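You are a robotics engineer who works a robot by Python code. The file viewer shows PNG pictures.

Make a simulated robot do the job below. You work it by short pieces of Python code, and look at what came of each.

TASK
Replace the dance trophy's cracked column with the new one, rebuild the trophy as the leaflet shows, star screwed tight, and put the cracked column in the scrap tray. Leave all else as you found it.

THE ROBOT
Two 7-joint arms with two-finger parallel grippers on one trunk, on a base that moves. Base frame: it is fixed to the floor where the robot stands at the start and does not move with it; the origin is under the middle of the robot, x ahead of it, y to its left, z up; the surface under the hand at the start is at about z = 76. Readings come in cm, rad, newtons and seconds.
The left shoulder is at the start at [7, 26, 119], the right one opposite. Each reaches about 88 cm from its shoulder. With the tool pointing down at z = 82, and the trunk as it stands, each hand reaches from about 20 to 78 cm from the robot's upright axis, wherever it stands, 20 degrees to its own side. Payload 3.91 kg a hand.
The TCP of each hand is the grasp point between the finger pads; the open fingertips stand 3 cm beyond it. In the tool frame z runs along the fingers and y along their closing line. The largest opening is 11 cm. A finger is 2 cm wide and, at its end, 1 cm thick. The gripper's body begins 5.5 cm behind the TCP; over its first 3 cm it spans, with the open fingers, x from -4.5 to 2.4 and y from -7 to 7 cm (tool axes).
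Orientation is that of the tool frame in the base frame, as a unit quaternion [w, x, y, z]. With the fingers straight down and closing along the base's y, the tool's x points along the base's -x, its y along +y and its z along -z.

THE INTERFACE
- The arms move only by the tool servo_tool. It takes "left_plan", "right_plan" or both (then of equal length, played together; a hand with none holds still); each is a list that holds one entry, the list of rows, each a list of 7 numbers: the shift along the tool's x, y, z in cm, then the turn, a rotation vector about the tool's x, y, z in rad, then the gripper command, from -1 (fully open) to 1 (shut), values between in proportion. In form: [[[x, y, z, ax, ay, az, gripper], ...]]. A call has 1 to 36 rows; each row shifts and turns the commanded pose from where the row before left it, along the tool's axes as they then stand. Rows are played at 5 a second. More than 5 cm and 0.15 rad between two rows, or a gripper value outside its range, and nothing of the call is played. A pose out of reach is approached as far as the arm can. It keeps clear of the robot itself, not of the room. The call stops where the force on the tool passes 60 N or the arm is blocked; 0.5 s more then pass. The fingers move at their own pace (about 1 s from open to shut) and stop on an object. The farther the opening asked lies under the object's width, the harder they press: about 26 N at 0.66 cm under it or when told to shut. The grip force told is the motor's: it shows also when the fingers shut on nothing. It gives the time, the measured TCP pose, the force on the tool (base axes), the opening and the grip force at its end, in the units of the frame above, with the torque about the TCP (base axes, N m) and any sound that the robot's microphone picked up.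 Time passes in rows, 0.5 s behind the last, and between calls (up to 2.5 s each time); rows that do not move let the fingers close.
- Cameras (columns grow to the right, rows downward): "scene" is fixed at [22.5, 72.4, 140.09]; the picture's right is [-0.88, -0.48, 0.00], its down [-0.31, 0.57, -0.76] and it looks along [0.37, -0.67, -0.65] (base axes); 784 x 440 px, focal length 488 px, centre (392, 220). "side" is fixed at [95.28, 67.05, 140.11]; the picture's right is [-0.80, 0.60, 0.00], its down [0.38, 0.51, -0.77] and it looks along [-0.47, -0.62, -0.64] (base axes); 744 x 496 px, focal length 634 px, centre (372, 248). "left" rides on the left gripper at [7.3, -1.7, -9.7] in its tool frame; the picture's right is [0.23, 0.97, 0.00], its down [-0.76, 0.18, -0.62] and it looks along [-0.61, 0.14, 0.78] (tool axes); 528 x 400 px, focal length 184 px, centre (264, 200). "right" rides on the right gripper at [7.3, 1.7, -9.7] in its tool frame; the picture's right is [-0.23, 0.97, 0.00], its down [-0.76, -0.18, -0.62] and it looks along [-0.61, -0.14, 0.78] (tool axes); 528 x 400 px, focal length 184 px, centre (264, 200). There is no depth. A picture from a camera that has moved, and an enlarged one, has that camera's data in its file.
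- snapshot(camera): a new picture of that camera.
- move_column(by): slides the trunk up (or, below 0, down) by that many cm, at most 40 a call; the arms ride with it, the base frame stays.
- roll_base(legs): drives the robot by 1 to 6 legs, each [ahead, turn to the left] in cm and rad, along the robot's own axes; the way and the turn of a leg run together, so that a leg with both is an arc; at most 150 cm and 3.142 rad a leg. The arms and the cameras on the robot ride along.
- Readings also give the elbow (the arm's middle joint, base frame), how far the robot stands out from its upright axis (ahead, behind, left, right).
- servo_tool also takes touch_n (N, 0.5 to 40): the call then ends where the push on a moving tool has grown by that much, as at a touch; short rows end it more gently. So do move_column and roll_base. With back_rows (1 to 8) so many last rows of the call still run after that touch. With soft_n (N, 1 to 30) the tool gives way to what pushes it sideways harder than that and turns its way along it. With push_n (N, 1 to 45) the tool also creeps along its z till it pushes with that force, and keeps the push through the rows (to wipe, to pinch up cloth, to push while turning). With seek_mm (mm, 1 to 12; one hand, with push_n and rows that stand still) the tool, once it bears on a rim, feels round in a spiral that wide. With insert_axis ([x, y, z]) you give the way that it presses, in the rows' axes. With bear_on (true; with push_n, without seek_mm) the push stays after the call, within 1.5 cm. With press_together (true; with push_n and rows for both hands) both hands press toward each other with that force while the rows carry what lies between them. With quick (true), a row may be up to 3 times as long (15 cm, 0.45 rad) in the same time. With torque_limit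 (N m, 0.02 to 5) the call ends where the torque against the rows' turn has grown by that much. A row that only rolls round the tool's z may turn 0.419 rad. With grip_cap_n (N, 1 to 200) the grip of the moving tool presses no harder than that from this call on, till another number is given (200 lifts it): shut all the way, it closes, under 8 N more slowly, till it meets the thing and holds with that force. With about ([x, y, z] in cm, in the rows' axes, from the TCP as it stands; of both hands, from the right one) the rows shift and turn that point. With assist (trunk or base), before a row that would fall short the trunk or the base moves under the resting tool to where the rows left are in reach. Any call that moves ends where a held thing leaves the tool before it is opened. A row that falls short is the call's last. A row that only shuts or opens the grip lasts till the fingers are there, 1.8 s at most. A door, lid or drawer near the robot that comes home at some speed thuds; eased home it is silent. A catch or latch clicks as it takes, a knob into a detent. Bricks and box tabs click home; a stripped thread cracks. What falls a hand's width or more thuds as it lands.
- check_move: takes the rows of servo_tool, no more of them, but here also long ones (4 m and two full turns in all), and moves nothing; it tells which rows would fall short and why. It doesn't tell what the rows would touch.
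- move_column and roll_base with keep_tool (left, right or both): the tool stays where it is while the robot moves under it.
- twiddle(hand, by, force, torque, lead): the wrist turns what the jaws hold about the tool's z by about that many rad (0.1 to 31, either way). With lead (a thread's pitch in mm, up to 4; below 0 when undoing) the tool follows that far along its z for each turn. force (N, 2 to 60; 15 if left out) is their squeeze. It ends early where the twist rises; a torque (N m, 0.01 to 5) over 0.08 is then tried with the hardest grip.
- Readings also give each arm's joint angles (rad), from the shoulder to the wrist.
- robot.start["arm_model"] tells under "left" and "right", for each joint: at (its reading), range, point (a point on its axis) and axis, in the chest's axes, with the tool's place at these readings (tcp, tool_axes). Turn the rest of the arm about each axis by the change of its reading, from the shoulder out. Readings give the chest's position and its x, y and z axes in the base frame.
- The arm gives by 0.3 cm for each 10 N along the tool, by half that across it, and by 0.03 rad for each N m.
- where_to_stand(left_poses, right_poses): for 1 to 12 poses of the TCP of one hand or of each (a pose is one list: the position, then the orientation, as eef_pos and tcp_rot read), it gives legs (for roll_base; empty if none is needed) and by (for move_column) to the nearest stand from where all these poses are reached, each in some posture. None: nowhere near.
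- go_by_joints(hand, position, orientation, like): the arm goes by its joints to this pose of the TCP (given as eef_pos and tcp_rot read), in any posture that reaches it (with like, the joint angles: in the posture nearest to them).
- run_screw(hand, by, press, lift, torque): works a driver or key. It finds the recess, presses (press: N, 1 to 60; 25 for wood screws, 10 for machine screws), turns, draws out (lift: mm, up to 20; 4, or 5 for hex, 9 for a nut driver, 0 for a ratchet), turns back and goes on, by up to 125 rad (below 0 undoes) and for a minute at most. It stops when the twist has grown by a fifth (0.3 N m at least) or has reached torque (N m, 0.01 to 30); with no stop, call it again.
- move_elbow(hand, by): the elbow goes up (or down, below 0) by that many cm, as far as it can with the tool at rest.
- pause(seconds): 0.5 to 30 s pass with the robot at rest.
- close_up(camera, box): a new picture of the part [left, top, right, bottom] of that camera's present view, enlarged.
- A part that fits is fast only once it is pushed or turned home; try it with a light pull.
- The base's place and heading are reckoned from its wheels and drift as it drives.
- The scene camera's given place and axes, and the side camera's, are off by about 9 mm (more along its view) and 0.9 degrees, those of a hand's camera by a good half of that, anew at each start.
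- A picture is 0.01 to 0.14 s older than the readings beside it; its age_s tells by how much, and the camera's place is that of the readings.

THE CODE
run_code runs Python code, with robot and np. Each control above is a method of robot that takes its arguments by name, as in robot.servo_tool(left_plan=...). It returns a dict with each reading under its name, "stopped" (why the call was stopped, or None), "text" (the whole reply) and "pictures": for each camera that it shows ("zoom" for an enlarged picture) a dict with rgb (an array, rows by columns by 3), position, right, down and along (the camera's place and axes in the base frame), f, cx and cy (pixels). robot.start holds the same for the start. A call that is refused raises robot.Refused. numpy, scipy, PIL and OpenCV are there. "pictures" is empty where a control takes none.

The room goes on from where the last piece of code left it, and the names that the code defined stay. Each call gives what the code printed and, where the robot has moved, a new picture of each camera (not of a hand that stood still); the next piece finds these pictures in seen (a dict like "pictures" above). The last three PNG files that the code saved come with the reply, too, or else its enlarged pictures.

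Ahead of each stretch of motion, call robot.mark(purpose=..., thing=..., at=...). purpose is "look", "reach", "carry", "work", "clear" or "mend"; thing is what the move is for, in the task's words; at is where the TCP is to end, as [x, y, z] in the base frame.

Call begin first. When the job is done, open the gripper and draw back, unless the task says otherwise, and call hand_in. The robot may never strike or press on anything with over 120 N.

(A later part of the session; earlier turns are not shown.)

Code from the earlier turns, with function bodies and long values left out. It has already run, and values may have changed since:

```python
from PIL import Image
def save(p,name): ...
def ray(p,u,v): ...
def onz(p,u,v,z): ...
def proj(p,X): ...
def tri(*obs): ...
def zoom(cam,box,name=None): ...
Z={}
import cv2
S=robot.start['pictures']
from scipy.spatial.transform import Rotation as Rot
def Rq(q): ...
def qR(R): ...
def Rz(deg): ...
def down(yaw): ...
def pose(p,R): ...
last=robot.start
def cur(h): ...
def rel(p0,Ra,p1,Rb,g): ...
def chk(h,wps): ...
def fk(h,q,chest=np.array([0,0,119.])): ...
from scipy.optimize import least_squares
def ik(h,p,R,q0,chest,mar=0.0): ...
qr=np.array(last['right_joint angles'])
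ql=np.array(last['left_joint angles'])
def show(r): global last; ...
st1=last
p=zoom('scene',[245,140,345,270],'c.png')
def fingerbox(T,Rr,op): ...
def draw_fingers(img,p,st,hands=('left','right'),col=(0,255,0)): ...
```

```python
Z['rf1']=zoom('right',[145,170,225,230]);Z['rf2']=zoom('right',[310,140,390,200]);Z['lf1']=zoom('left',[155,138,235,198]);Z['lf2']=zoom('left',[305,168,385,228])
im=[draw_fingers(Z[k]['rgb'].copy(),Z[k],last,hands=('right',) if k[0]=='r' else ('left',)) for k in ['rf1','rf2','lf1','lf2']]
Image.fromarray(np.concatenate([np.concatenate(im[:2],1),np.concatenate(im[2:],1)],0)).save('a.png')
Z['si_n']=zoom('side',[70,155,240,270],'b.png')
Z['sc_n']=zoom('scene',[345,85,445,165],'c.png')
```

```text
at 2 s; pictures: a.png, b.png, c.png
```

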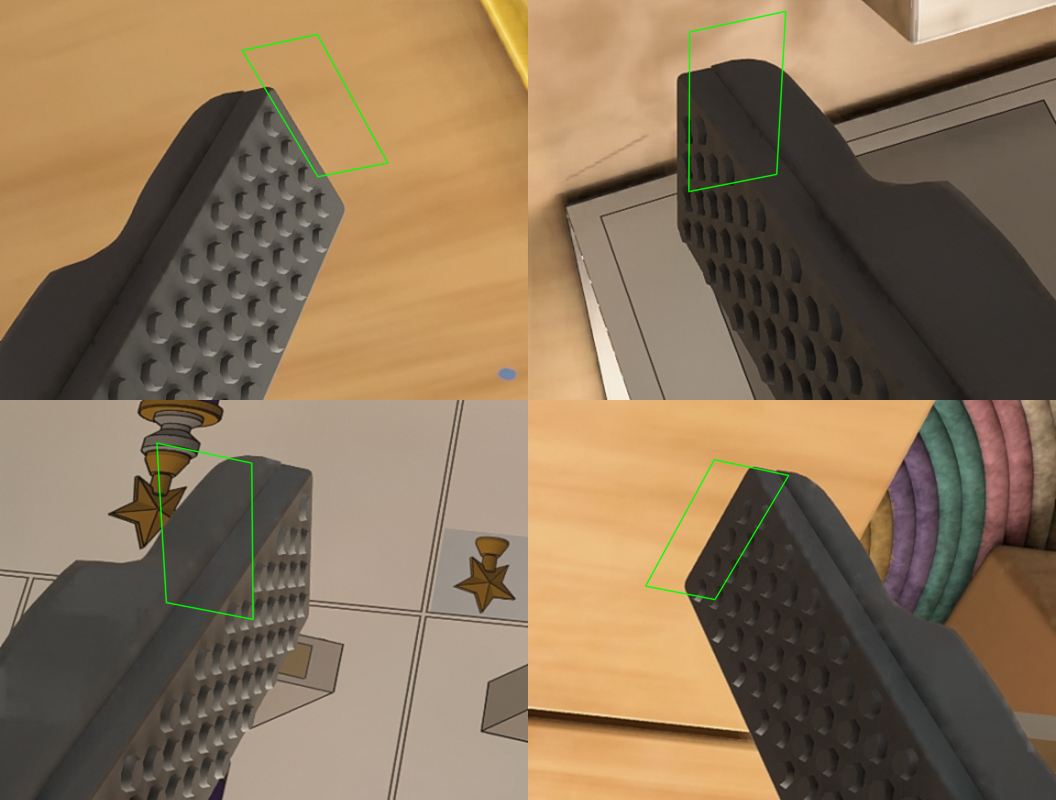

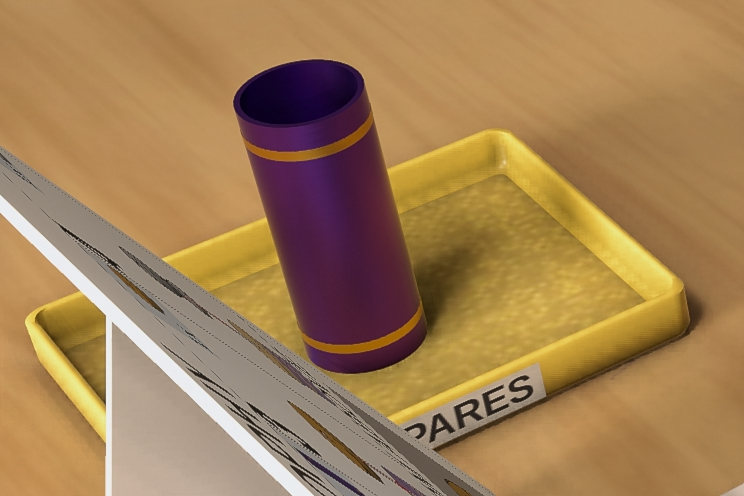

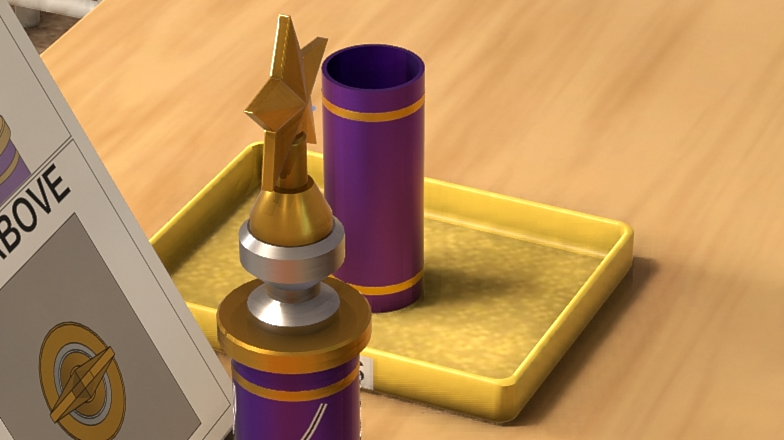

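```python
OBS=[]  # cam, pic, point spec, u, v, sigma(px of that picture), pre-move flag
def ob(cam,p,pt,u,v,s=1.5,pre=False): OBS.append((cam,{k:v_ for k,v_ in p.items() if k!='rgb'},pt,u,v,s,pre))
def fing(st,h,sx,sy): return ('f',np.array(st[h+'_eef_pos']),Rq(st[h+'_tcp_rot']),st[h+'_opening'],sx,sy)
def screw(st,h,sx,sy): return ('s',np.array(st[h+'_eef_pos']),Rq(st[h+'_tcp_rot']),st[h+'_opening'],sx,sy)
B=lambda sx,sy,t:('b',sx,sy,t)
for pt,u,v in [(B(1,1,1),222,284),(B(-1,1,1),449,344),(B(-1,-1,1),543,205),(B(1,1,0),226,343),(B(-1,1,0),449,404),(B(-1,-1,0),543,263)]: ob('scene',Z['sc_b'],pt,u,v,2)
for pt,u,v in [(B(1,-1,1),162,264),(B(1,1,1),340,414),(B(-1,1,1),581,272),(B(1,-1,0),175,332),(B(1,1,0),346,483),(B(-1,1,0),583,341)]: ob('side',Z['si_b'],pt,u,v,2)
for pt,u,v in [(B(-1,-1,1),171,84),(B(-1,1,1),325,42),(B(-1,-1,0),157,68),(B(-1,1,0),293,29)]: ob('right',Z['r_tr'],pt,u,v,2,True)
for pt,u,v in [(B(-1,-1,1),248,44),(B(-1,1,1),450,72),(B(1,1,1),465,241),(B(1,1,0),480,219)]: ob('left',Z['l_tr'],pt,u,v,2,True)
for pt,u,v in [(B(-1,-1,1),160,117),(B(-1,1,1),392,34),(B(1,-1,1),157,300),(B(-1,-1,0),135,112),(B(1,-1,0),136,281)]: ob('right',Z['r1_b'],pt,u,v,2)
for pt,u,v in [(B(1,-1,1),122,253),(B(1,1,1),340,287),(B(1,1,0),364,279)]: ob('left',Z['l1_b'],pt,u,v,2)
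ob('scene',Z['sc_top'],('tip',),366,33);ob('side',Z['si_top'],('tip',),326,33)
ob('scene',Z['sc_top'],('arm',1),327,131);ob('side',Z['si_top'],('arm',1),402,142)
ob('scene',Z['sc_top'],('arm',-1),408,56);ob('side',Z['si_top'],('arm',-1),268,66)
ob('side',Z['si_lf'],fing(st1,'left',-1,-1),175,183,2);ob('side',Z['si_lf'],fing(st1,'left',1,-1),240,159,2)
ob('side',Z['si_rf'],fing(st1,'right',-1,-1),236,258,2.5);ob('side',Z['si_rf'],fing(st1,'right',1,-1),305,238,2.5)
ob('scene',Z['sc_lf'],fing(st1,'left',-1,-1),512,160,2);ob('scene',Z['sc_lf'],fing(st1,'left',1,-1),568,177,2)
ob('scene',Z['sc_top'],fing(robot.start,'left',-1,-1),168,335,2,True);ob('scene',Z['sc_top'],fing(robot.start,'left',1,-1),229,351,2,True)
for cam,k,h,a,b in [('side','si_lf','left',(543,150),(587,130)),('side','si_rf','right',(443,112),(488,100)),('scene','sc_lf','left',(121,107),(157,119))]:
    ob(cam,Z[k],screw(st1,h,-1,1),*a,2);ob(cam,Z[k],screw(st1,h,1,1),*b,2)
ob('right',Z['rf1'],fing(st1,'right',1,-1),272,86,4);ob('right',Z['rf1'],fing(st1,'right',-1,-1),346,209,4)
ob('right',Z['rf2'],fing(st1,'right',1,1),678-528,74,4);ob('right',Z['rf2'],fing(st1,'right',-1,1),679-528,236,4)
ob('left',Z['lf1'],fing(st1,'left',1,-1),312,69,4);ob('left',Z['lf1'],fing(st1,'left',-1,-1),309,226,5)
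ob('left',Z['lf2'],fing(st1,'left',1,1),750-528,66,4);ob('left',Z['lf2'],fing(st1,'left',-1,1),684-528,186,4)
ob('side',Z['si_n'],('p','nc'),299.5,93);ob('scene',Z['sc_n'],('p','nc'),373,66);ob('right',Z['r1_y'],('p','nc'),288,312)
ob('right',Z['r1_y'],('p','dot'),166,343);ob('scene',Z['sc_n'],('p','dot'),313,108,2);ob('right',Z['r_sp'],('p','dot'),1185-1056,339,2,True)
ob('left',Z['l1_b'],('p','pink'),90,290);ob('side',Z['si_b'],('p','pink'),34,298)
FREE={'nc':[74.5,-21,86.5],'dot':[87,-35,76],'pink':[73.5,-2,76]}
CAMS=['scene','side','left','right']
def corr(p,c):
    M=np.stack([p['right'],p['down'],p['along']],1)
    U,_,Vt=np.linalg.svd(M);M=U@Vt
    M2=M@Rot.from_rotvec(c[3:]).as_matrix();q=dict(p)
    q.update(position=p['position']+M@c[:3],right=M2[:,0],down=M2[:,1],along=M2[:,2]);return q
def unpack(x):
    d={c:x[6*i:6*i+6] for i,c in enumerate(CAMS)}
    d['base']=x[24:30];d['star']=x[30:34];d['f']=x[34:37];d['s']=x[37:40];d['pre']=x[40:43]
    for i,k in enumerate(FREE): d[k]=x[43+3*i:46+3*i]
    return d
def point(d,pt):
    cx,cy,yaw,w,zt,zb=d['base']
    if pt[0]=='b': return np.array([cx,cy,zt if pt[3] else zb])+Rz(yaw).apply([pt[1]*w,pt[2]*w,0])
    if pt[0]=='tip': return np.array([cx,cy,d['star'][0]])
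    if pt[0]=='arm': return np.array([cx,cy,d['star'][1]])+Rz(d['star'][3]).apply([0,pt[1]*d['star'][2],0])
    if pt[0] in 'fs':
        a=d[pt[0]];return pt[1]+pt[2].apply([pt[4]*a[0],pt[5]*(pt[3]/2+a[1]),a[2]])
    if pt[0]=='p': return d[pt[1]]
def resid(x,verbose=False):
    d=unpack(x);r=[]
    for cam,p,pt,u,v,s,pre in OBS:
        X=point(d,pt)
        if pre:
            o=d['pre']
            if cam in('left','right'): X=Rz(o[2]).apply(X)+[o[0],o[1],0]
            else: X=Rz(-o[2]).apply(X-np.array([o[0],o[1],0]))
        e=(proj(corr(p,d[cam]),X)-[u,v]);r+=list(e/s)
        if verbose and np.abs(e/s).max()>1.5: print(cam,pt[0],pt[-2:],u,v,e)
    for c in CAMS:
        k=1 if c in('scene','side') else .55
        r+=list(d[c][:3]/(0.6*k))+list(d[c][3:]/(0.011*k))
    r+=list((d['f']-[1,0,3])/0.07)+list(d['pre']/[.3,.3,.2])
    r+=[(d['pink'][2]-d['base'][5])/.1,(d['dot'][2]-d['base'][5])/.1]
    return np.array(r)
def solve():
    x0=np.concatenate([np.zeros(24),[63.6,4.4,5.7,5.4,79.2,76],[102.2,100,3,5.7],[1,0,3],[.6,2,-4.5],[0,0,0]]+[FREE[k] for k in FREE])
    s=least_squares(resid,x0,loss='soft_l1',f_scale=1.5);resid(s.x,True)
    cov=np.linalg.inv(s.jac.T@s.jac);sd=unpack(np.sqrt(np.diag(cov)));d=unpack(s.x)
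    np.set_printoptions(precision=3)
    for k in d: print(k,d[k],'+-',sd[k])
    print('rms',np.sqrt(np.mean(s.fun**2)))
    return d
D=solve()
```

```text
right b (-1, 1) 171 84 [0.54 3.07]
right b (-1, 0) 157 68 [-2.06  3.65]
left b (1, 1) 450 72 [-16.12  -0.05]
left b (1, 0) 480 219 [2.72 5.85]
scene arm ('arm', 1) 327 131 [2.34 1.52]
side arm ('arm', 1) 402 142 [-0.99  2.97]
scene arm ('arm', -1) 408 56 [-2.32 -1.97]
side arm ('arm', -1) 268 66 [ 1.18 -2.75]
side f (1, -1) 240 159 [ 0.81 -3.07]
scene f (-1, -1) 168 335 [-1.91 -3.79]
right f (-1, 1) 151 236 [-1.06 -6.52]
scene [-0.397 -0.655 -0.965 -0.006 -0.006  0.003] +- [0.234 0.143 0.312 0.002 0.002 0.002]
side [-0.765  0.048 -0.084  0.006 -0.     0.005] +- [0.095 0.104 0.277 0.002 0.002 0.001]
left [-0.484  0.106 -0.461  0.005 -0.005 -0.003] +- [0.061 0.082 0.141 0.004 0.003 0.003]
right [ 0.26  -0.666  0.355 -0.006  0.004  0.008] +- [0.078 0.07  0.117 0.003 0.004 0.003]
base [64.18   4.176  5.403  5.414 79.522 76.142] +- [0.038 0.066 0.21  0.02  0.133 0.146]
star [102.734 100.708   2.892   5.659] +- [0.085 0.089 0.051 0.749]
f [0.97  0.073 3.005] +- [0.016 0.044 0.068]
s [ 0.55   1.644 -4.854] +- [0.02  0.072 0.085]
pre [-0.196  0.097 -0.15 ] +- [0.062 0.146 0.133]
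nc [ 74.817 -20.76   87.385] +- [0.062 0.113 0.118]
dot [ 86.285 -34.906  76.14 ] +- [0.212 0.235 0.175]
pink [73.438 -5.643 76.09 ] +- [0.072 0.144 0.17 ]
rms 0.9798331874044526
at 2 s; pictures: none, as the robot has not moved
```

```python
def C(cam,p): return corr(p,D[cam])
AX=D['base'][:2].copy()
def unroll(cam,p,ax,z0,z1,w=4.5,s=40,name=None):
    # picture resampled on the upright plane through the axis, facing the camera
    q=C(cam,p);d=np.array([ax[0],ax[1],0])-q['position']*[1,1,0];d/=np.linalg.norm(d);e=np.array([d[1],-d[0],0])
    a=np.arange(-w,w,1/s);z=np.arange(z1,z0,-1/s);A,Zz=np.meshgrid(a,z)
    X=np.array([ax[0],ax[1],0])+A[...,None]*e+Zz[...,None]*[0,0,1]
    uv=proj(q,X).astype(np.float32)-0.5
    im=cv2.remap(p['rgb'],uv[...,0],uv[...,1],cv2.INTER_CUBIC)
    for zz in range(int(np.ceil(z0)),int(z1)+1):
        y=int(round((z1-zz)*s));cv2.line(im,(0,y),(25,y),(0,255,0),1);cv2.putText(im,str(zz),(27,y+4),0,.4,(0,255,0),1)
        for aa in range(-4,5): cv2.circle(im,(int(round((aa+w)*s)),y),1,(0,255,255),-1)
    return im
def front_pt(cam,p,u,v,r,ax,side=-1):
    o,d=ray(C(cam,p),u,v);oo=o[:2]-ax;a=d[:2]@d[:2];b=2*oo@d[:2];c=oo@oo-r*r
    t=(-b+side*np.sqrt(b*b-4*a*c))/(2*a);return o+t*d
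Z['si_mid']=zoom('side',[235,160,330,245]);Z['sc_mid']=zoom('scene',[340,108,420,172])
a=unroll('side',Z['si_mid'],AX,86,99,s=60);b=unroll('scene',Z['sc_mid'],AX,86,99,s=60)
Image.fromarray(np.concatenate([a,b],1)).save('a.png')
Z['si_lo']=zoom('side',[240,225,335,300]);Z['sc_lo']=zoom('scene',[340,155,420,215])
a=unroll('side',Z['si_lo'],AX,76,84,s=60);b=unroll('scene',Z['sc_lo'],AX,76,84,s=60)
Image.fromarray(np.concatenate([a,b],1)).save('b.png')
print([np.degrees(np.arctan2(*(lambda o:(o[2]-91,np.linalg.norm(o[:2]-AX)))(C(c,S[c])['position']))) for c in ('side','scene')])
print(tri((C('side',Z['si_top']),383,241),(C('scene',Z['sc_top']),351,211)))
```

```text
[np.float64(35.0228146836323), np.float64(32.03837521961524)]
(array([64.026,  5.749, 97.275]), [0.03, 0.03])
at 2 s; pictures: a.png, b.png
```

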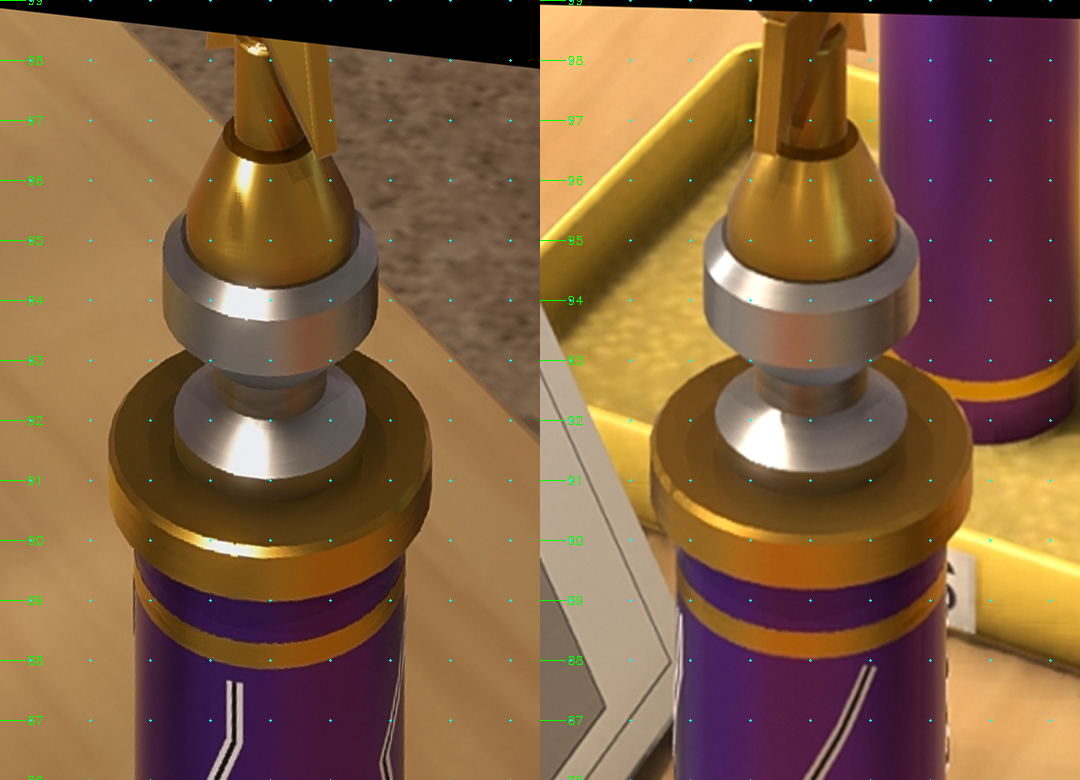

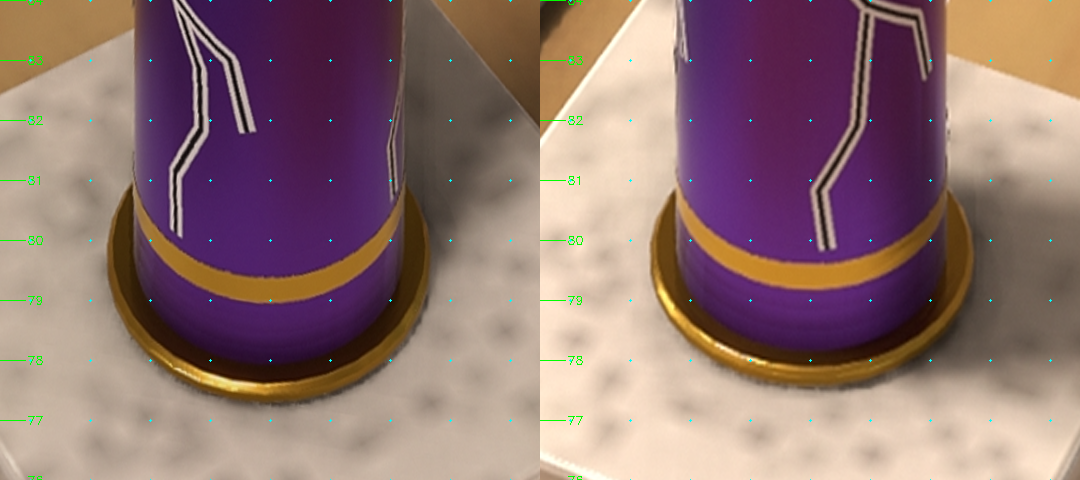

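```python
YAW=5.5
def onplane(cam,p,u,v,P0,n):
    o,d=ray(C(cam,p),u,v);return o+d*((P0-o)@n)/(d@n)
n=Rz(YAW).apply([0,1,0]);P0=np.array([*AX,0])
for cam,k,u,v in [('scene','sc_top',389,122),('side','si_top',316,143)]:
    print(Rz(-YAW).apply(onplane(cam,Z[k],u,v,P0,n)-P0))
ch=np.array(last['chest position'])
def tilt(az,t,yaw):
    # hand leans by t deg toward azimuth az (the wrist lies that way from the tip)
    a=np.radians(az);return Rot.from_rotvec(np.radians(t)*np.array([-np.sin(a),np.cos(a),0]))*down(yaw)
tipL=np.array([*AX,79.5])+Rz(YAW).apply([-3.2,3.7,0])
print(tipL)
for az,t,yaw in [(110,42,0),(110,42,20),(110,42,-30),(110,42,-70),(90,42,0),(90,42,-45),(90,42,-90),(130,42,-50),(120,42,30)]:
    R=tilt(az,t,yaw);T=tipL-R.apply([0,0,3])+[0,0,.7]
    q,e=ik('left',T,R,ql,ch)
    print(az,t,yaw,q,round(e,2),'elbow',fk('left',q,ch)[2][3],'cam',T+R.apply([7.3,-1.7,-9.7]))
for yaw in (0,50,95.5,185.5,275.5,340):
    q,e=ik('right',np.array([*AX,100.2]),down(yaw),qr-[0,0,0,0,0,0,np.radians(yaw)],ch);print(yaw,q,e)
```

```text
[-0.695 -0.    99.82 ]
[ 0.679 -0.    99.798]
[60.64   7.552 79.5  ]
110 42 0 [ 1.299  0.677 -1.818  1.916 -0.482 -0.241  2.553] 0.0 elbow [ 47.284  47.429 109.951] cam [50.513 13.621 89.036]
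110 42 20 [ 1.273  0.681 -1.777  1.915 -0.51  -0.245  2.891] 0.0 elbow [ 46.999  47.555 109.334] cam [51.306 11.854 90.775]
110 42 -30 [ 1.337  0.668 -1.88   1.918 -0.439 -0.236  2.045] 0.0 elbow [ 47.714  47.197 110.88 ] cam [50.957 16.629 86.627]
110 42 -70 [ 1.372  0.658 -1.939  1.919 -0.398 -0.231  1.362] 0.0 elbow [ 48.126  46.926 111.772] cam [54.281 20.054 84.753]
90 42 0 [ 1.311  0.632 -1.761  1.729 -0.626  0.116  2.599] 0.0 elbow [ 48.35   45.973 110.23 ] cam [53.34  14.787 90.775]
90 42 -45 [ 1.375  0.62  -1.875  1.736 -0.537  0.134  1.851] 0.0 elbow [ 48.974  45.65  111.873] cam [54.276 18.993 86.988]
90 42 -90 [ 1.425  0.606 -1.965  1.74  -0.466  0.146  1.096] 0.0 elbow [ 49.469  45.273 113.167] cam [58.94  21.475 84.753]
130 42 -50 [ 1.343  0.627 -1.948  2.048 -0.383 -0.625  1.665] 0.0 elbow [ 48.503  45.936 110.696] cam [50.389 17.125 84.753]
120 42 30 [ 1.16   0.689 -1.637  1.984 -0.578 -0.451  3.002] 0.0 elbow [ 45.752  47.763 106.49 ] cam [50.701 10.168 90.775]
0 [ 1.864 -0.162 -1.815  1.219 -1.396  0.372  2.949] 0.00021970468030061262
50 [ 1.864 -0.162 -1.816  1.219 -1.396  0.372  2.076] 0.00021992072148127915
95.5 [ 1.864 -0.162 -1.816  1.218 -1.396  0.372  1.282] 0.00022020065119873817
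185.5 [ 1.864 -0.162 -1.816  1.218 -1.396  0.372 -0.289] 0.00022037271845256397
275.5 [ 1.864 -0.162 -1.815  1.219 -1.396  0.372 -1.859] 0.0002198898204049213
340 [ 1.864 -0.162 -1.815  1.219 -1.396  0.372 -2.985] 0.00021968347165268615
at 2 s; pictures: none, as the robot has not moved
```

```python
from scipy.spatial.transform import Slerp
from scipy.interpolate import PchipInterpolator
G=lambda op: float(np.clip(1-2*op/11,-1,1))
GR={'left':-1.,'right':-1.}
def path(h,wps,n=None,v=3.0,w=0.12,start=None,g0=None):
    """wps: (pos,Rot,grip). smooth poses through them, eased at both ends"""
    p0,Ra=start or cur(h)
    P=np.array([p0]+[x[0] for x in wps],float);Rs=Rot.concatenate([Ra]+[x[1] for x in wps]);Gs=[GR[h] if g0 is None else g0]+[x[2] for x in wps]
    seg=[max(np.linalg.norm(P[i+1]-P[i])/v,(Rs[i].inv()*Rs[i+1]).magnitude()/w,1e-3) for i in range(len(wps))]
    s=np.concatenate([[0],np.cumsum(seg)]);L=s[-1]
    if n is None: n=int(np.ceil(L+2))
    e=min(0.45,2.0/n);t=np.linspace(0,1,2001);vel=np.minimum(1,np.minimum(t,1-t)/e+1e-3);c=np.cumsum(vel);c=(c-c[0])/(c[-1]-c[0])
    ss=np.clip(np.interp(np.arange(1,n+1)/n,t,c)*L,0,L)
    return list(zip(PchipInterpolator(s,P)(ss),Slerp(s,Rs)(ss),np.interp(ss,s,Gs)))
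def rows(h,ps,start=None):
    p,R=start or cur(h);out=[]
    for q,Q,g in ps: out.append(rel(p,R,q,Q,g));p,R=np.array(q,float),Q
    return out
def box(x,y,z,st=1.0):
    g=[np.linspace(a,b,max(2,int(abs(b-a)/st)+1)) for a,b in (x,y,z)]
    return np.stack(np.meshgrid(*g),-1).reshape(-1,3)
def hand_pts(h,p,R,g):
    o=(1-g)*11/4;cy=-1.7 if h=='left' else 1.7
    X=np.concatenate([box((-1,1),(o,o+1),(0,3)),box((-1,1),(-o-1,-o),(0,3)),box((-1.2,1.2),(o,o+1.7),(-5.5,0)),box((-1.2,1.2),(-o-1.7,-o),(-5.5,0)),
      box((-4.5,2.4),(-7,7),(-8.5,-5.5)),box((-7,4),(-6,6),(-14,-8.5),2),box((5.3,10),(cy-2.5,cy+2.5),(-13.5,-8.3),1.5),box((-5,5),(-5,5),(-26,-14),2.5)])
    return p+R.apply(X)
LA=np.array([69.9,32.3,76.1]);LB=np.array([84.5,33.6,101.7]);LU=Rz(5.3).apply([0,-1,0]);LV=(LB-LA)/np.linalg.norm(LB-LA);LN=np.cross(LU,LV)
CYL={'trophy':(AX,2.7,79.5,91.8),'star':(AX,3,91.8,102.8),'newcol':(D['nc'][:2],2.25,76,87.4)}
def clear(h,ps,skip=()):
    out={}
    for i,(p,R,g) in enumerate(ps):
        X=hand_pts(h,np.array(p),R,g);d={'table':(X[:,2]-76.1).min()}
        for k,(c,r,z0,z1) in CYL.items():
            a=np.maximum(np.linalg.norm(X[:,:2]-c,axis=1)-r,0);b=np.maximum(np.maximum(X[:,2]-z1,z0-X[:,2]),0);d[k]=np.hypot(a,b).min()
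        Y=X-LA;u=Y@LU;v=Y@LV
        d['leaflet']=np.sqrt((Y@LN)**2+(u-np.clip(u,0,43))**2+(v-np.clip(v,0,30))**2).min()
        for k in d:
            if k not in skip and (k not in out or d[k]<out[k][0]): out[k]=(round(float(d[k]),1),i)
    return out
def between(pl,pr):
    from scipy.spatial import cKDTree
    return min(cKDTree(hand_pts('left',*a)).query(hand_pts('right',*b))[0].min() for a,b in zip(pl,pr))
def pad(ps,n,front=False): return ([ps[0]]*(n-len(ps))+ps) if front else ps+[ps[-1]]*(n-len(ps))
def plans(left=None,right=None):
    k={}
    if left: k['left_plan']=[rows('left',left)]
    if right: k['right_plan']=[rows('right',right)]
    return k
def check(left=None,right=None):
    print(robot.check_move(**plans(left,right))['text'])
    if left: print('L',len(left),clear('left',left))
    if right: print('R',len(right),clear('right',right))
    if left and right: print('between',between(left,right))
LOG=[]
def brief(r,hs=('left','right')):
    global last
    last=r;LOG.append({k:v for k,v in r.items() if k!='pictures'})
    print('t',r['clock'],'stopped:',r['stopped'],'chest',r['chest position'])
    for h in hs:
        R=Rq(r[h+'_tcp_rot']);x=R.apply([-1,0,0])
        print(' ',h,np.array(r[h+'_eef_pos']),'yaw %.1f'%(np.degrees(np.arctan2(x[1],x[0]))%360),'z',R.apply([0,0,1]),'F',r[h+'_wrist_force'],'T',r[h+'_wrist_torque'],'op',r[h+'_opening'],'gf',r[h+'_finger_force'],'q',np.array(r[h+'_joint angles']).round(2))
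    known=('clock','left_','right_','trunk travel','robot x','stands out','chest ')
    for l in r['text'].split('\n'):
        if not l.startswith(known): print('  >',l)
def go(left=None,right=None,**kw):
    r=robot.servo_tool(**plans(left,right),**kw)
    if left: GR['left']=left[-1][2]
    if right: GR['right']=right[-1][2]
    brief(r,[h for h,p in (('left',left),('right',right)) if p] );return r
SY=95.5;ZS=100.15
RL=tilt(110,42,-20);TL=tipL-RL.apply([0,0,3])+[0,0,0.9]
pr=path('right',[([62.8,-7,105],down(60),G(7)),([64.18,2.6,105.5],down(SY),G(5)),([*AX,ZS],down(SY),G(5))],n=22)
pl=path('left',[(TL+[-0.5,4,7],tilt(110,40,-20),1),(TL+[0,0,1.2],RL,1)],n=22)
check(pl,pr);print(np.abs(np.array(rows('right',pr))).max(0),np.abs(np.array(rows('left',pl))).max(0))
print('lowest',hand_pts('left',TL,RL,1)[:,2].min(),TL)
```

```text
every row is in reach
L 22 {'table': (4.6, 21), 'trophy': (1.2, 21), 'star': (2.1, 21), 'newcol': (28.4, 21), 'leaflet': (10.0, 21)}
R 22 {'table': (21.1, 21), 'trophy': (5.4, 21), 'star': (0.0, 17), 'newcol': (15.0, 3), 'leaflet': (14.6, 21)}
between 4.053553425932065
[1.678 0.807 2.274 0.    0.    0.094 0.983] [0.995 1.017 1.576 0.039 0.023 0.022 1.   ]
lowest 79.45730735424846 [59.954  9.439 82.629]
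at 2 s; pictures: scene, side
```

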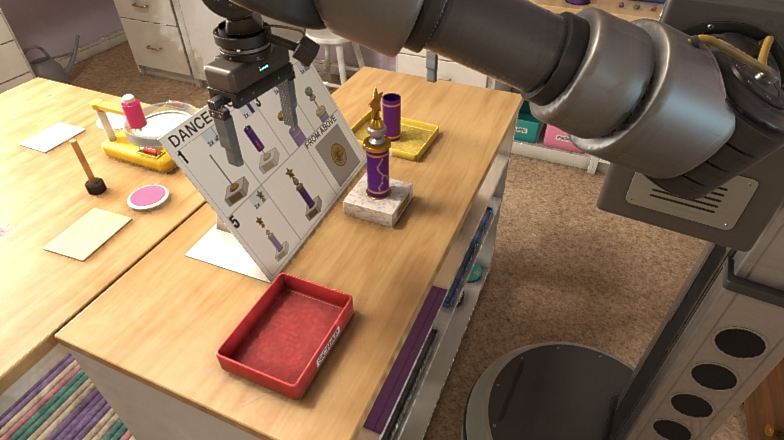

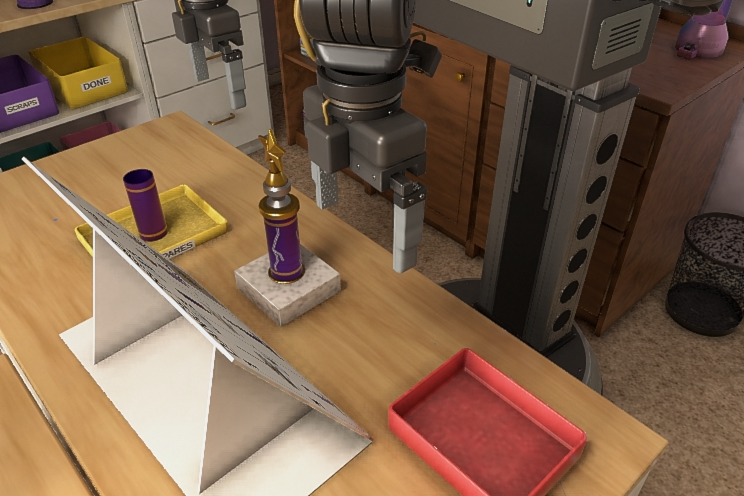

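```python
tipL=np.array([*AX,79.5])+Rz(YAW).apply([-3.3,3.4,0])
for az,t,yaw in [(110,48,-20),(110,48,-45),(110,45,-70),(115,48,-65),(105,48,-75),(120,48,-60)]:
    R=tilt(az,t,yaw);T=tipL-R.apply([0,0,3]);T[2]+=79.5-hand_pts('left',T,R,1)[:,2].min()
    q,e=ik('left',T,R,ql,ch)
    print(az,t,yaw,T,q,clear('left',[(T,R,1)]),[round(between([(T,R,1)],[(np.array([*AX,ZS]),down(y),G(8))]),1) for y in (95,140,185,230,275)])
```

```text
110 48 -20 [59.807  9.339 82.554] [ 1.263  0.716 -1.844  1.921 -0.332 -0.208  2.122] {'table': (3.4, 0), 'trophy': (1.2, 0), 'star': (3.0, 0), 'newcol': (28.2, 0), 'leaflet': (9.3, 0)} [np.float64(5.5), np.float64(5.7), np.float64(2.9), np.float64(2.9), np.float64(5.5)]
110 48 -45 [59.807  9.339 82.495] [ 1.294  0.708 -1.896  1.92  -0.296 -0.205  1.697] {'table': (3.4, 0), 'trophy': (1.2, 0), 'star': (4.8, 0), 'newcol': (28.4, 0), 'leaflet': (9.8, 0)} [np.float64(5.1), np.float64(7.3), np.float64(4.8), np.float64(4.0), np.float64(5.1)]
110 45 -70 [59.844  9.237 82.328] [ 1.354  0.673 -1.956  1.92  -0.318 -0.221  1.32 ] {'table': (3.4, 0), 'trophy': (1.0, 0), 'star': (4.3, 0), 'newcol': (28.4, 0), 'leaflet': (10.1, 0)} [np.float64(6.4), np.float64(5.5), np.float64(4.5), np.float64(4.6), np.float64(6.4)]
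115 48 -65 [59.627  9.265 82.251] [ 1.306  0.7   -1.949  1.957 -0.233 -0.309  1.32 ] {'table': (3.4, 0), 'trophy': (1.1, 0), 'star': (5.2, 0), 'newcol': (28.5, 0), 'leaflet': (10.7, 0)} [np.float64(6.8), np.float64(6.5), np.float64(5.1), np.float64(5.2), np.float64(6.8)]
105 48 -75 [59.993  9.398 82.251] [ 1.336  0.69  -1.953  1.872 -0.28  -0.096  1.218] {'table': (3.4, 0), 'trophy': (0.9, 0), 'star': (4.8, 0), 'newcol': (28.3, 0), 'leaflet': (9.2, 0)} [np.float64(7.1), np.float64(5.7), np.float64(4.8), np.float64(5.1), np.float64(7.1)]
120 48 -60 [59.455  9.175 82.251] [ 1.291  0.697 -1.95   1.995 -0.211 -0.418  1.37 ] {'table': (3.4, 0), 'trophy': (1.1, 0), 'star': (5.3, 0), 'newcol': (28.5, 0), 'leaflet': (11.4, 0)} [np.float64(6.7), np.float64(6.9), np.float64(5.3), np.float64(5.2), np.float64(6.7)]
at 2 s; pictures: none, as the robot has not moved
```

```python
RL=tilt(110,45,-45);TL=tipL-RL.apply([0,0,3]);TL[2]+=79.5-hand_pts('left',TL,RL,1)[:,2].min()
pr=path('right',[([62.8,-7,105],down(60),G(7)),([64.18,2.6,105.5],down(SY),G(5)),([*AX,ZS],down(SY),G(5))],n=20)
pl=path('left',[(TL+[-0.5,4,7],tilt(110,42,-42),1),(TL+[0,0,1.0],RL,1)],n=20)
print(clear('left',pl),between(pl,pr))
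robot.mark(purpose='reach',thing='star (left hand to the trophy base)',at=[*map(float,AX),ZS])
r=go(pl,pr)
print(TL)
Z['a']=zoom('side',[215,85,345,215]);Image.fromarray(draw_fingers(Z['a']['rgb'].copy(),C('side',Z['a']),last)).save('a.png')
Z['b']=zoom('right',[170,110,360,300]);Image.fromarray(draw_fingers(Z['b']['rgb'].copy(),C('right',Z['b']),last,('right',))).save('b.png')
Z['c']=zoom('side',[230,200,400,330]);Image.fromarray(draw_fingers(Z['c']['rgb'].copy(),C('side',Z['c']),last)).save('c.png')
```

```text
{'table': (4.4, 19), 'trophy': (1.2, 19), 'star': (4.1, 19), 'newcol': (28.3, 19), 'leaflet': (10.3, 19)} 4.642574985801373
t 6.3 stopped: None chest [10.51, 0.08, 118.91]
  left [59.82  9.47 83.52] yaw 323.6 z [ 0.24  -0.667 -0.705] F [0.4, -0.2, 0.0] T [-0.03, -0.02, 0.02] op 0.01 gf 18.8 q [ 1.42  0.68 -2.    1.96 -0.3  -0.22  1.8 ]
  right [ 64.19   4.15 100.03] yaw 95.3 z [-0.001 -0.004 -1.   ] F [0.7, -0.1, 0.8] T [0.0, 0.01, 0.0] op 5.01 gf 0.0 q [ 2.03 -0.2  -2.11  1.33 -1.04  0.58  1.48]
  > left joints allow a turn about the tool's z of: [4.887, -1.222]
  > right joints allow a turn about the tool's z of: [1.745, -2.094]
[59.844  9.237 82.561]
at 6 s; pictures: scene, right, left, side, a.png, b.png, c.png
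```

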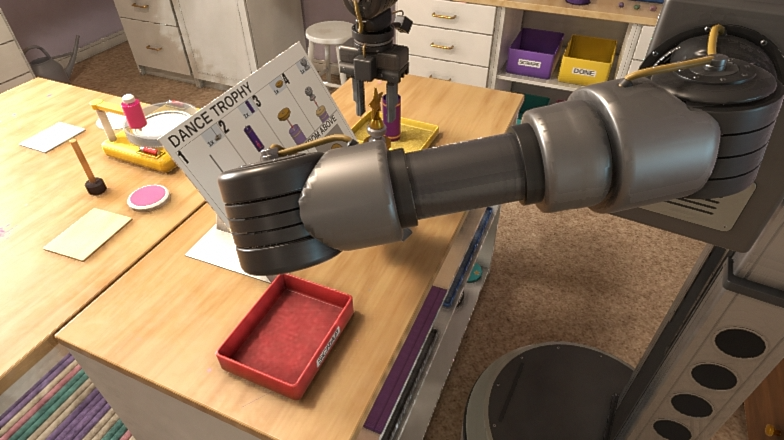

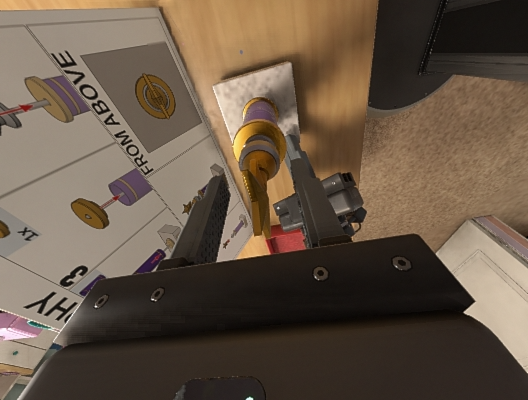

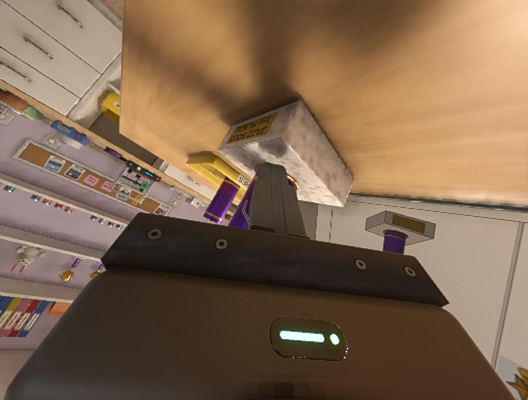

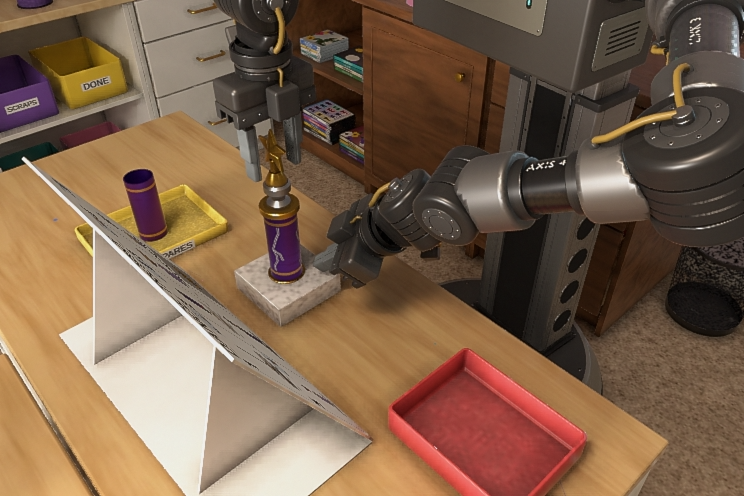

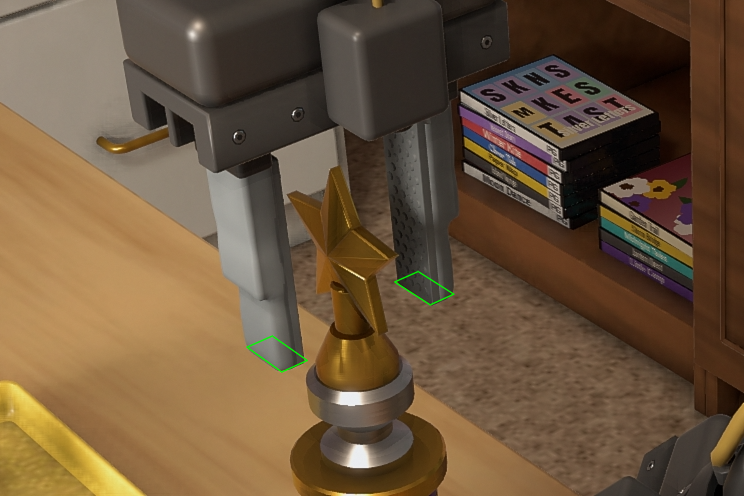

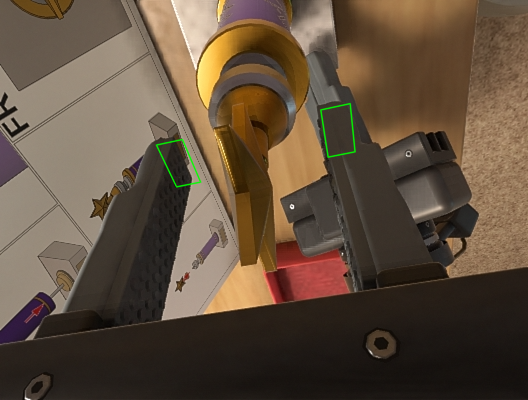

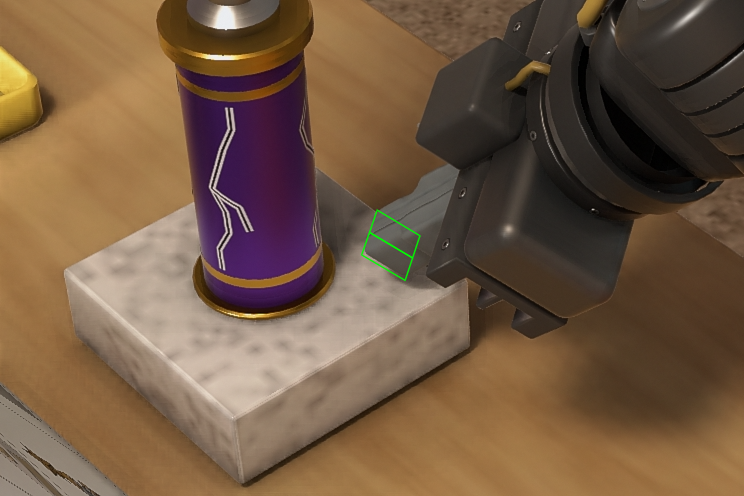

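```python
def circ(img,p,c,r,col=(0,255,0),R=None):
    t=np.linspace(0,2*np.pi,48,endpoint=False);X=np.stack([r*np.cos(t),r*np.sin(t),0*t],1)
    if R is not None: X=R.apply(X)
    for u,v in proj(p,X+np.array(c,float)): cv2.circle(img,(int(round((u-.5)*16)),int(round((v-.5)*16))),10,col,-1,cv2.LINE_AA,4)
def dots(img,p,X,col=(0,255,0)):
    for u,v in proj(p,np.array(X,float)): cv2.circle(img,(int(round((u-.5)*16)),int(round((v-.5)*16))),28,col,-1,cv2.LINE_AA,4)
def starpts(c,yaw):
    a=np.radians(np.arange(5)*72);return np.array(c)+Rz(yaw).apply(np.concatenate([np.stack([0*a,2.93*np.sin(a),2.93*np.cos(a)],1),[[.69,0,0],[-.69,0,0]]]))
p=zoom('right',[200,55,320,245]);Z['r2']=p;st2=last;q=C('right',p);im=p['rgb'].copy()
dots(im,q,starpts([*AX,99.8],YAW));circ(im,q,[*AX,91.65],2.68);circ(im,q,[*AX,94.9],1.8);dots(im,q,[point(D,B(a,b,1)) for a in(1,-1) for b in (1,-1)])
Image.fromarray(cv2.resize(im,None,fx=2,fy=2,interpolation=cv2.INTER_CUBIC)).save('a.png')
zoom('scene',[290,305,370,385],'b.png')
for ang in (-0.2,0.2):
    print(robot.check_move(right_plan=[[[0,0,0,0,0,ang,G(5)]]*22])['text'])
```

```text
every row is in reach
right hand would fall short: row 10, 11, 12, 13, 14, 15, 16, 17, 18, 19, 20, 21, 22 (row 10: joint 5, 7 at its end (1 is at the shoulder); short by 0.2 cm and 0.244 rad; another posture of the arm reaches the last pose; with assist the robot looks for a place from which the rows are in reach)
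at 6 s; pictures: scene, side, a.png, b.png
```

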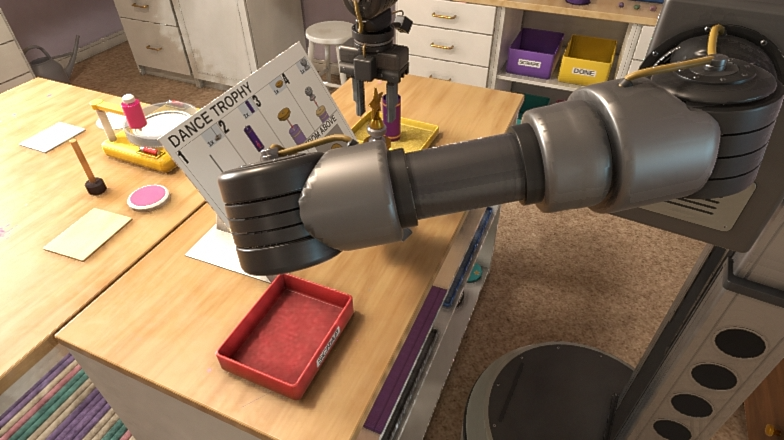

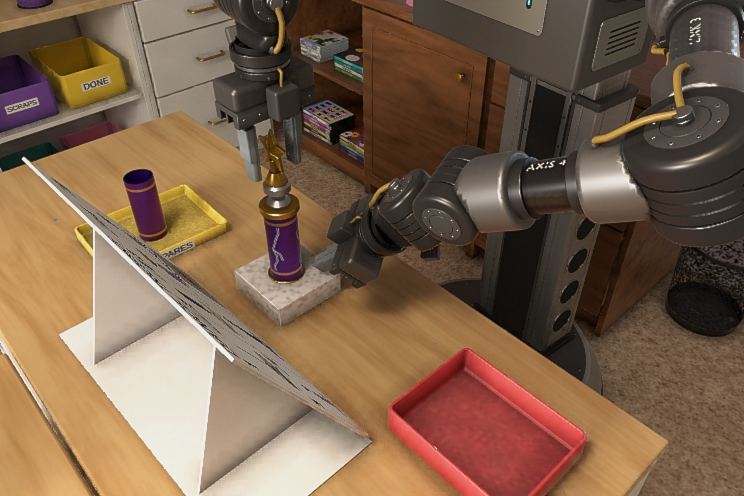

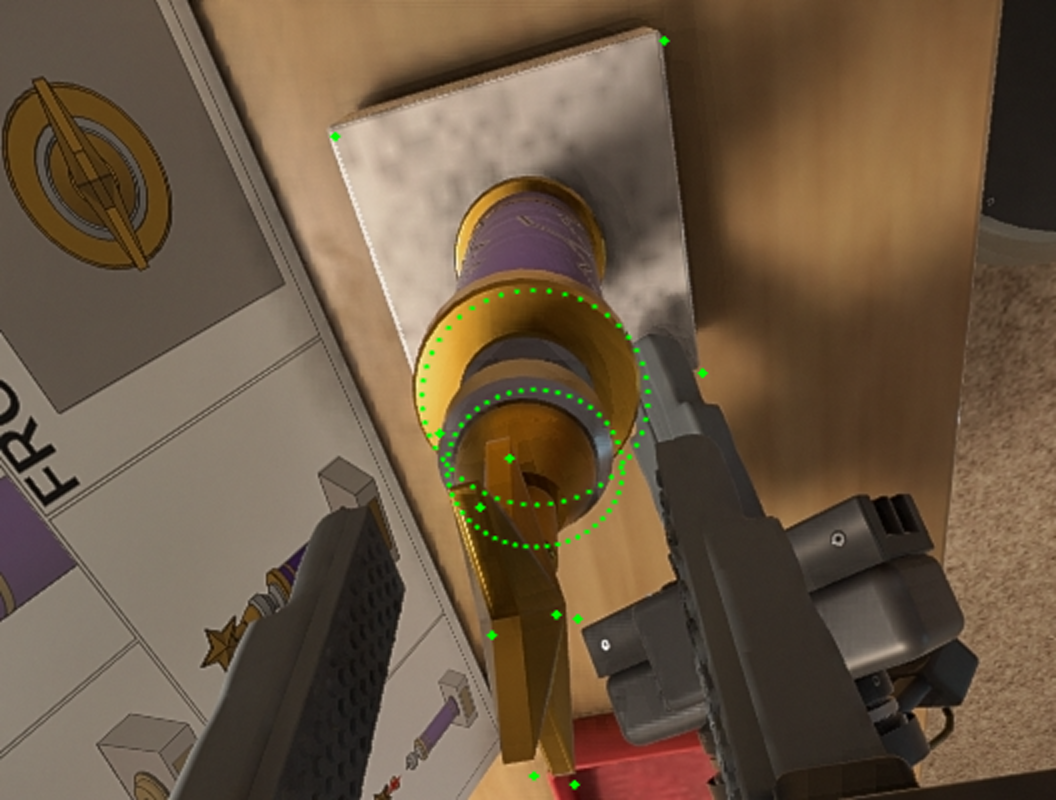

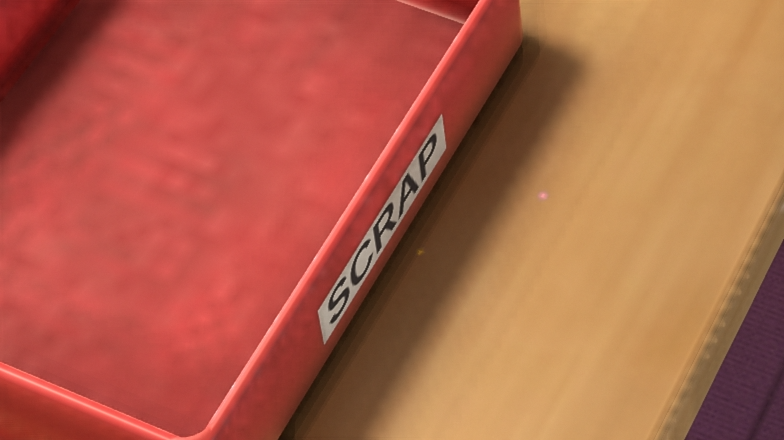

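```python
p=Z['r2']
for pt,u,v in [(('tip',),517,763),(('arm',-1),463,492),(('arm',1),563,774),(B(1,-1,1),331,129),(B(-1,-1,1),659,35)]: ob('right',p,pt,u/2,v/2,1.0)
ob('side',Z['a'],fing(st2,'right',1,1),397,281,1.5);ob('side',Z['a'],fing(st2,'right',-1,1),432,304,1.5)
OBS[:]=[o for o in OBS if not(o[0]=='left' and o[3]==450 and o[4]==72)]
D=solve()
p=zoom('scene',[340,55,425,135]);Z['sc2']=p
Image.fromarray(draw_fingers(p['rgb'].copy(),C('scene',p),last,('right',))).save('a.png')
p=Z['r2'];q=C('right',p);im=p['rgb'].copy();AX=D['base'][:2].copy()
dots(im,q,starpts([*AX,99.8],YAW));circ(im,q,[*AX,91.65],2.68);circ(im,q,[*AX,94.9],1.8);dots(im,q,[point(D,B(a,b,1)) for a in(1,-1) for b in (1,-1)])
Image.fromarray(cv2.resize(im,None,fx=2,fy=2,interpolation=cv2.INTER_CUBIC)).save('b.png')
```

```text
right b (-1, 1) 171 84 [-0.2    3.297]
right b (-1, 0) 157 68 [-2.515  3.761]
left b (1, 0) 480 219 [1.854 5.405]
side tip ('tip',) 326 33 [-4.476  1.447]
scene arm ('arm', 1) 327 131 [2.927 0.852]
side arm ('arm', 1) 402 142 [-6.607  3.535]
scene arm ('arm', -1) 408 56 [-2.595 -0.583]
side f (1, -1) 240 159 [ 2.403 -3.89 ]
scene f (-1, -1) 168 335 [-2.153 -3.574]
right f (1, 1) 150 74 [-6.056 -1.782]
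right f (-1, 1) 151 236 [-5.544 -9.186]
left f (-1, -1) 309 226 [-0.118 -7.829]
scene [-0.488 -0.557 -0.703 -0.004 -0.005  0.003] +- [0.214 0.143 0.249 0.002 0.002 0.002]
side [-0.67   0.004  0.105  0.005 -0.003  0.008] +- [0.102 0.098 0.24  0.001 0.002 0.001]
left [-0.442  0.079 -0.474  0.003 -0.008 -0.004] +- [0.062 0.08  0.112 0.004 0.003 0.002]
right [ 0.414 -0.665  0.339 -0.008 -0.002  0.007] +- [0.042 0.059 0.089 0.002 0.002 0.002]
base [64.272  4.054  5.363  5.407 79.495 76.113] +- [0.026 0.031 0.19  0.017 0.105 0.116]
star [102.654 100.62    2.828   5.338] +- [0.078 0.076 0.032 0.431]
f [0.968 0.075 3.001] +- [0.016 0.029 0.068]
s [ 0.548  1.597 -4.801] +- [0.02  0.059 0.082]
pre [-0.194  0.041 -0.132] +- [0.06  0.143 0.13 ]
nc [ 74.864 -20.826  87.411] +- [0.056 0.093 0.106]
dot [ 86.434 -35.167  76.111] +- [0.191 0.18  0.151]
pink [73.513 -5.782 76.07 ] +- [0.066 0.12  0.143]
rms 0.8801760462794287
at 6 s; pictures: a.png, b.png
```

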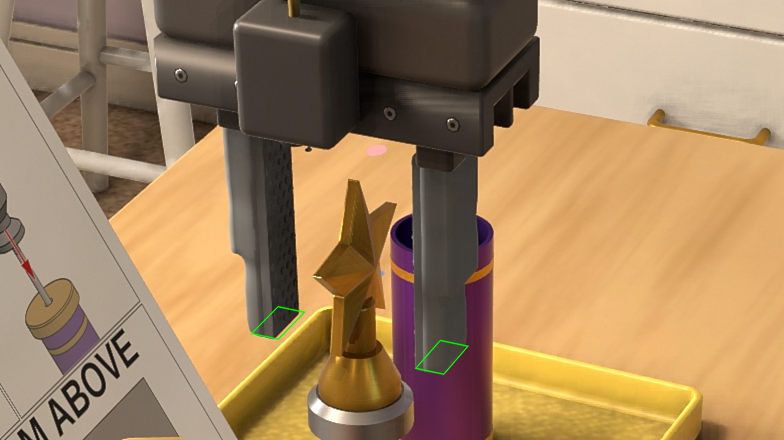

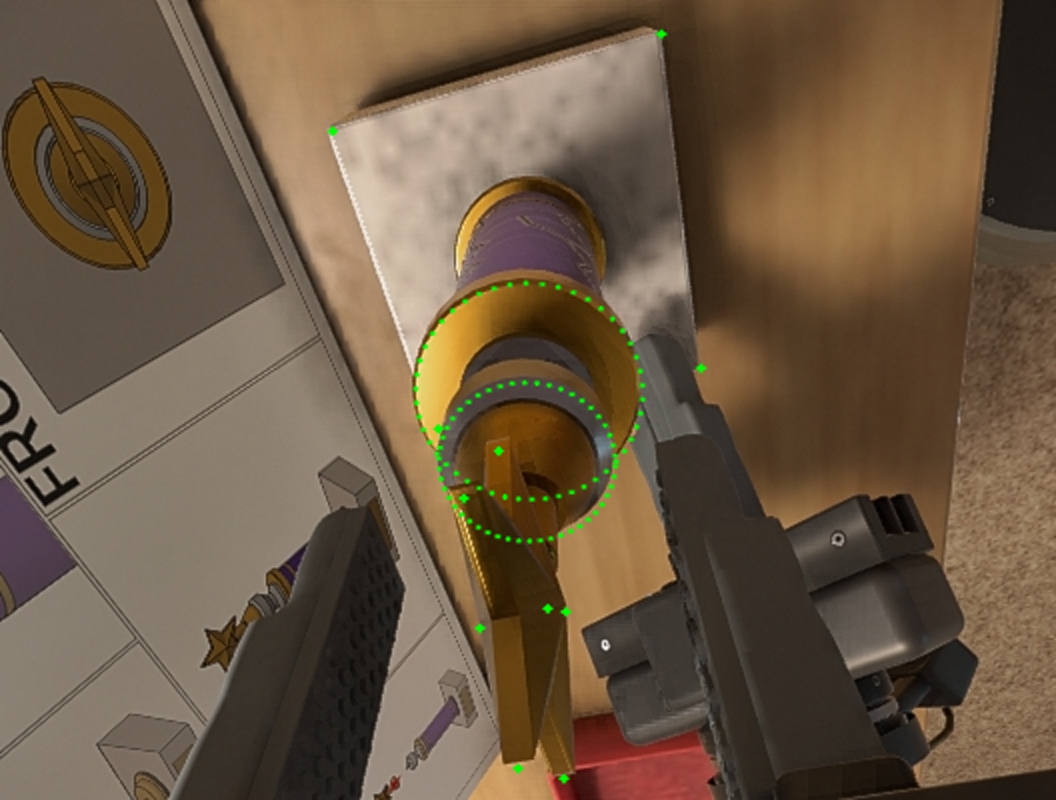

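```python
AX=np.array([64.25,4.08])
def wrow(h,d,g=None,R=None):
    R=R or cur(h)[1];return [float(x) for x in R.inv().apply(d)]+[0,0,0,float(GR[h] if g is None else g)]
robot.mark(purpose='work',thing='trophy base (hold it steady)',at=[float(x) for x in TL-[0,0,.2]])
r=robot.servo_tool(left_plan=[[wrow('left',[0,-0.03,-0.25])]*7+[wrow('left',[0,0,-0.15])]*2],touch_n=3,back_rows=2);brief(r,['left'])
robot.mark(purpose='reach',thing='star',at=[*map(float,AX),ZS])
T=np.array([*AX,ZS-0.05])
r=go(right=[(T,down(SY),G(2.5)),(T,down(SY),G(1.5)),(T,down(SY),1),(T,down(SY),1),(T,down(SY),1),(T,down(SY),1)]);print(r['left_wrist_force'],r['left_eef_pos'])
zoom('side',[215,85,345,215],'a.png');zoom('right',[200,55,320,245],'b.png')
```

```text
t 8.4 stopped: None chest [10.41, 0.03, 118.89]
  left [59.93  9.25 82.63] yaw 323.6 z [ 0.242 -0.669 -0.703] F [-1.0, 0.1, 4.5] T [-0.04, -0.03, 0.01] op 0.01 gf 18.9 q [ 1.39  0.67 -2.    1.93 -0.29 -0.22  1.78]
  > left joints allow a turn about the tool's z of: [4.887, -1.222]
  > a touch in row 5; it went on from row 8
t 9.8 stopped: None chest [10.4, 0.01, 118.88]
  right [ 64.3    4.23 100.16] yaw 95.3 z [ 0.    -0.003 -1.   ] F [-2.2, -1.9, 0.8] T [0.01, -0.02, 0.03] op 1.3 gf 26.0 q [ 2.03 -0.2  -2.11  1.33 -1.05  0.59  1.47]
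  > right joints allow a turn about the tool's z of: [1.745, -2.269]
[-1.9, -0.3, 5.1] [59.93, 9.25, 82.63]
at 10 s; pictures: scene, right, left, side, a.png, b.png
```

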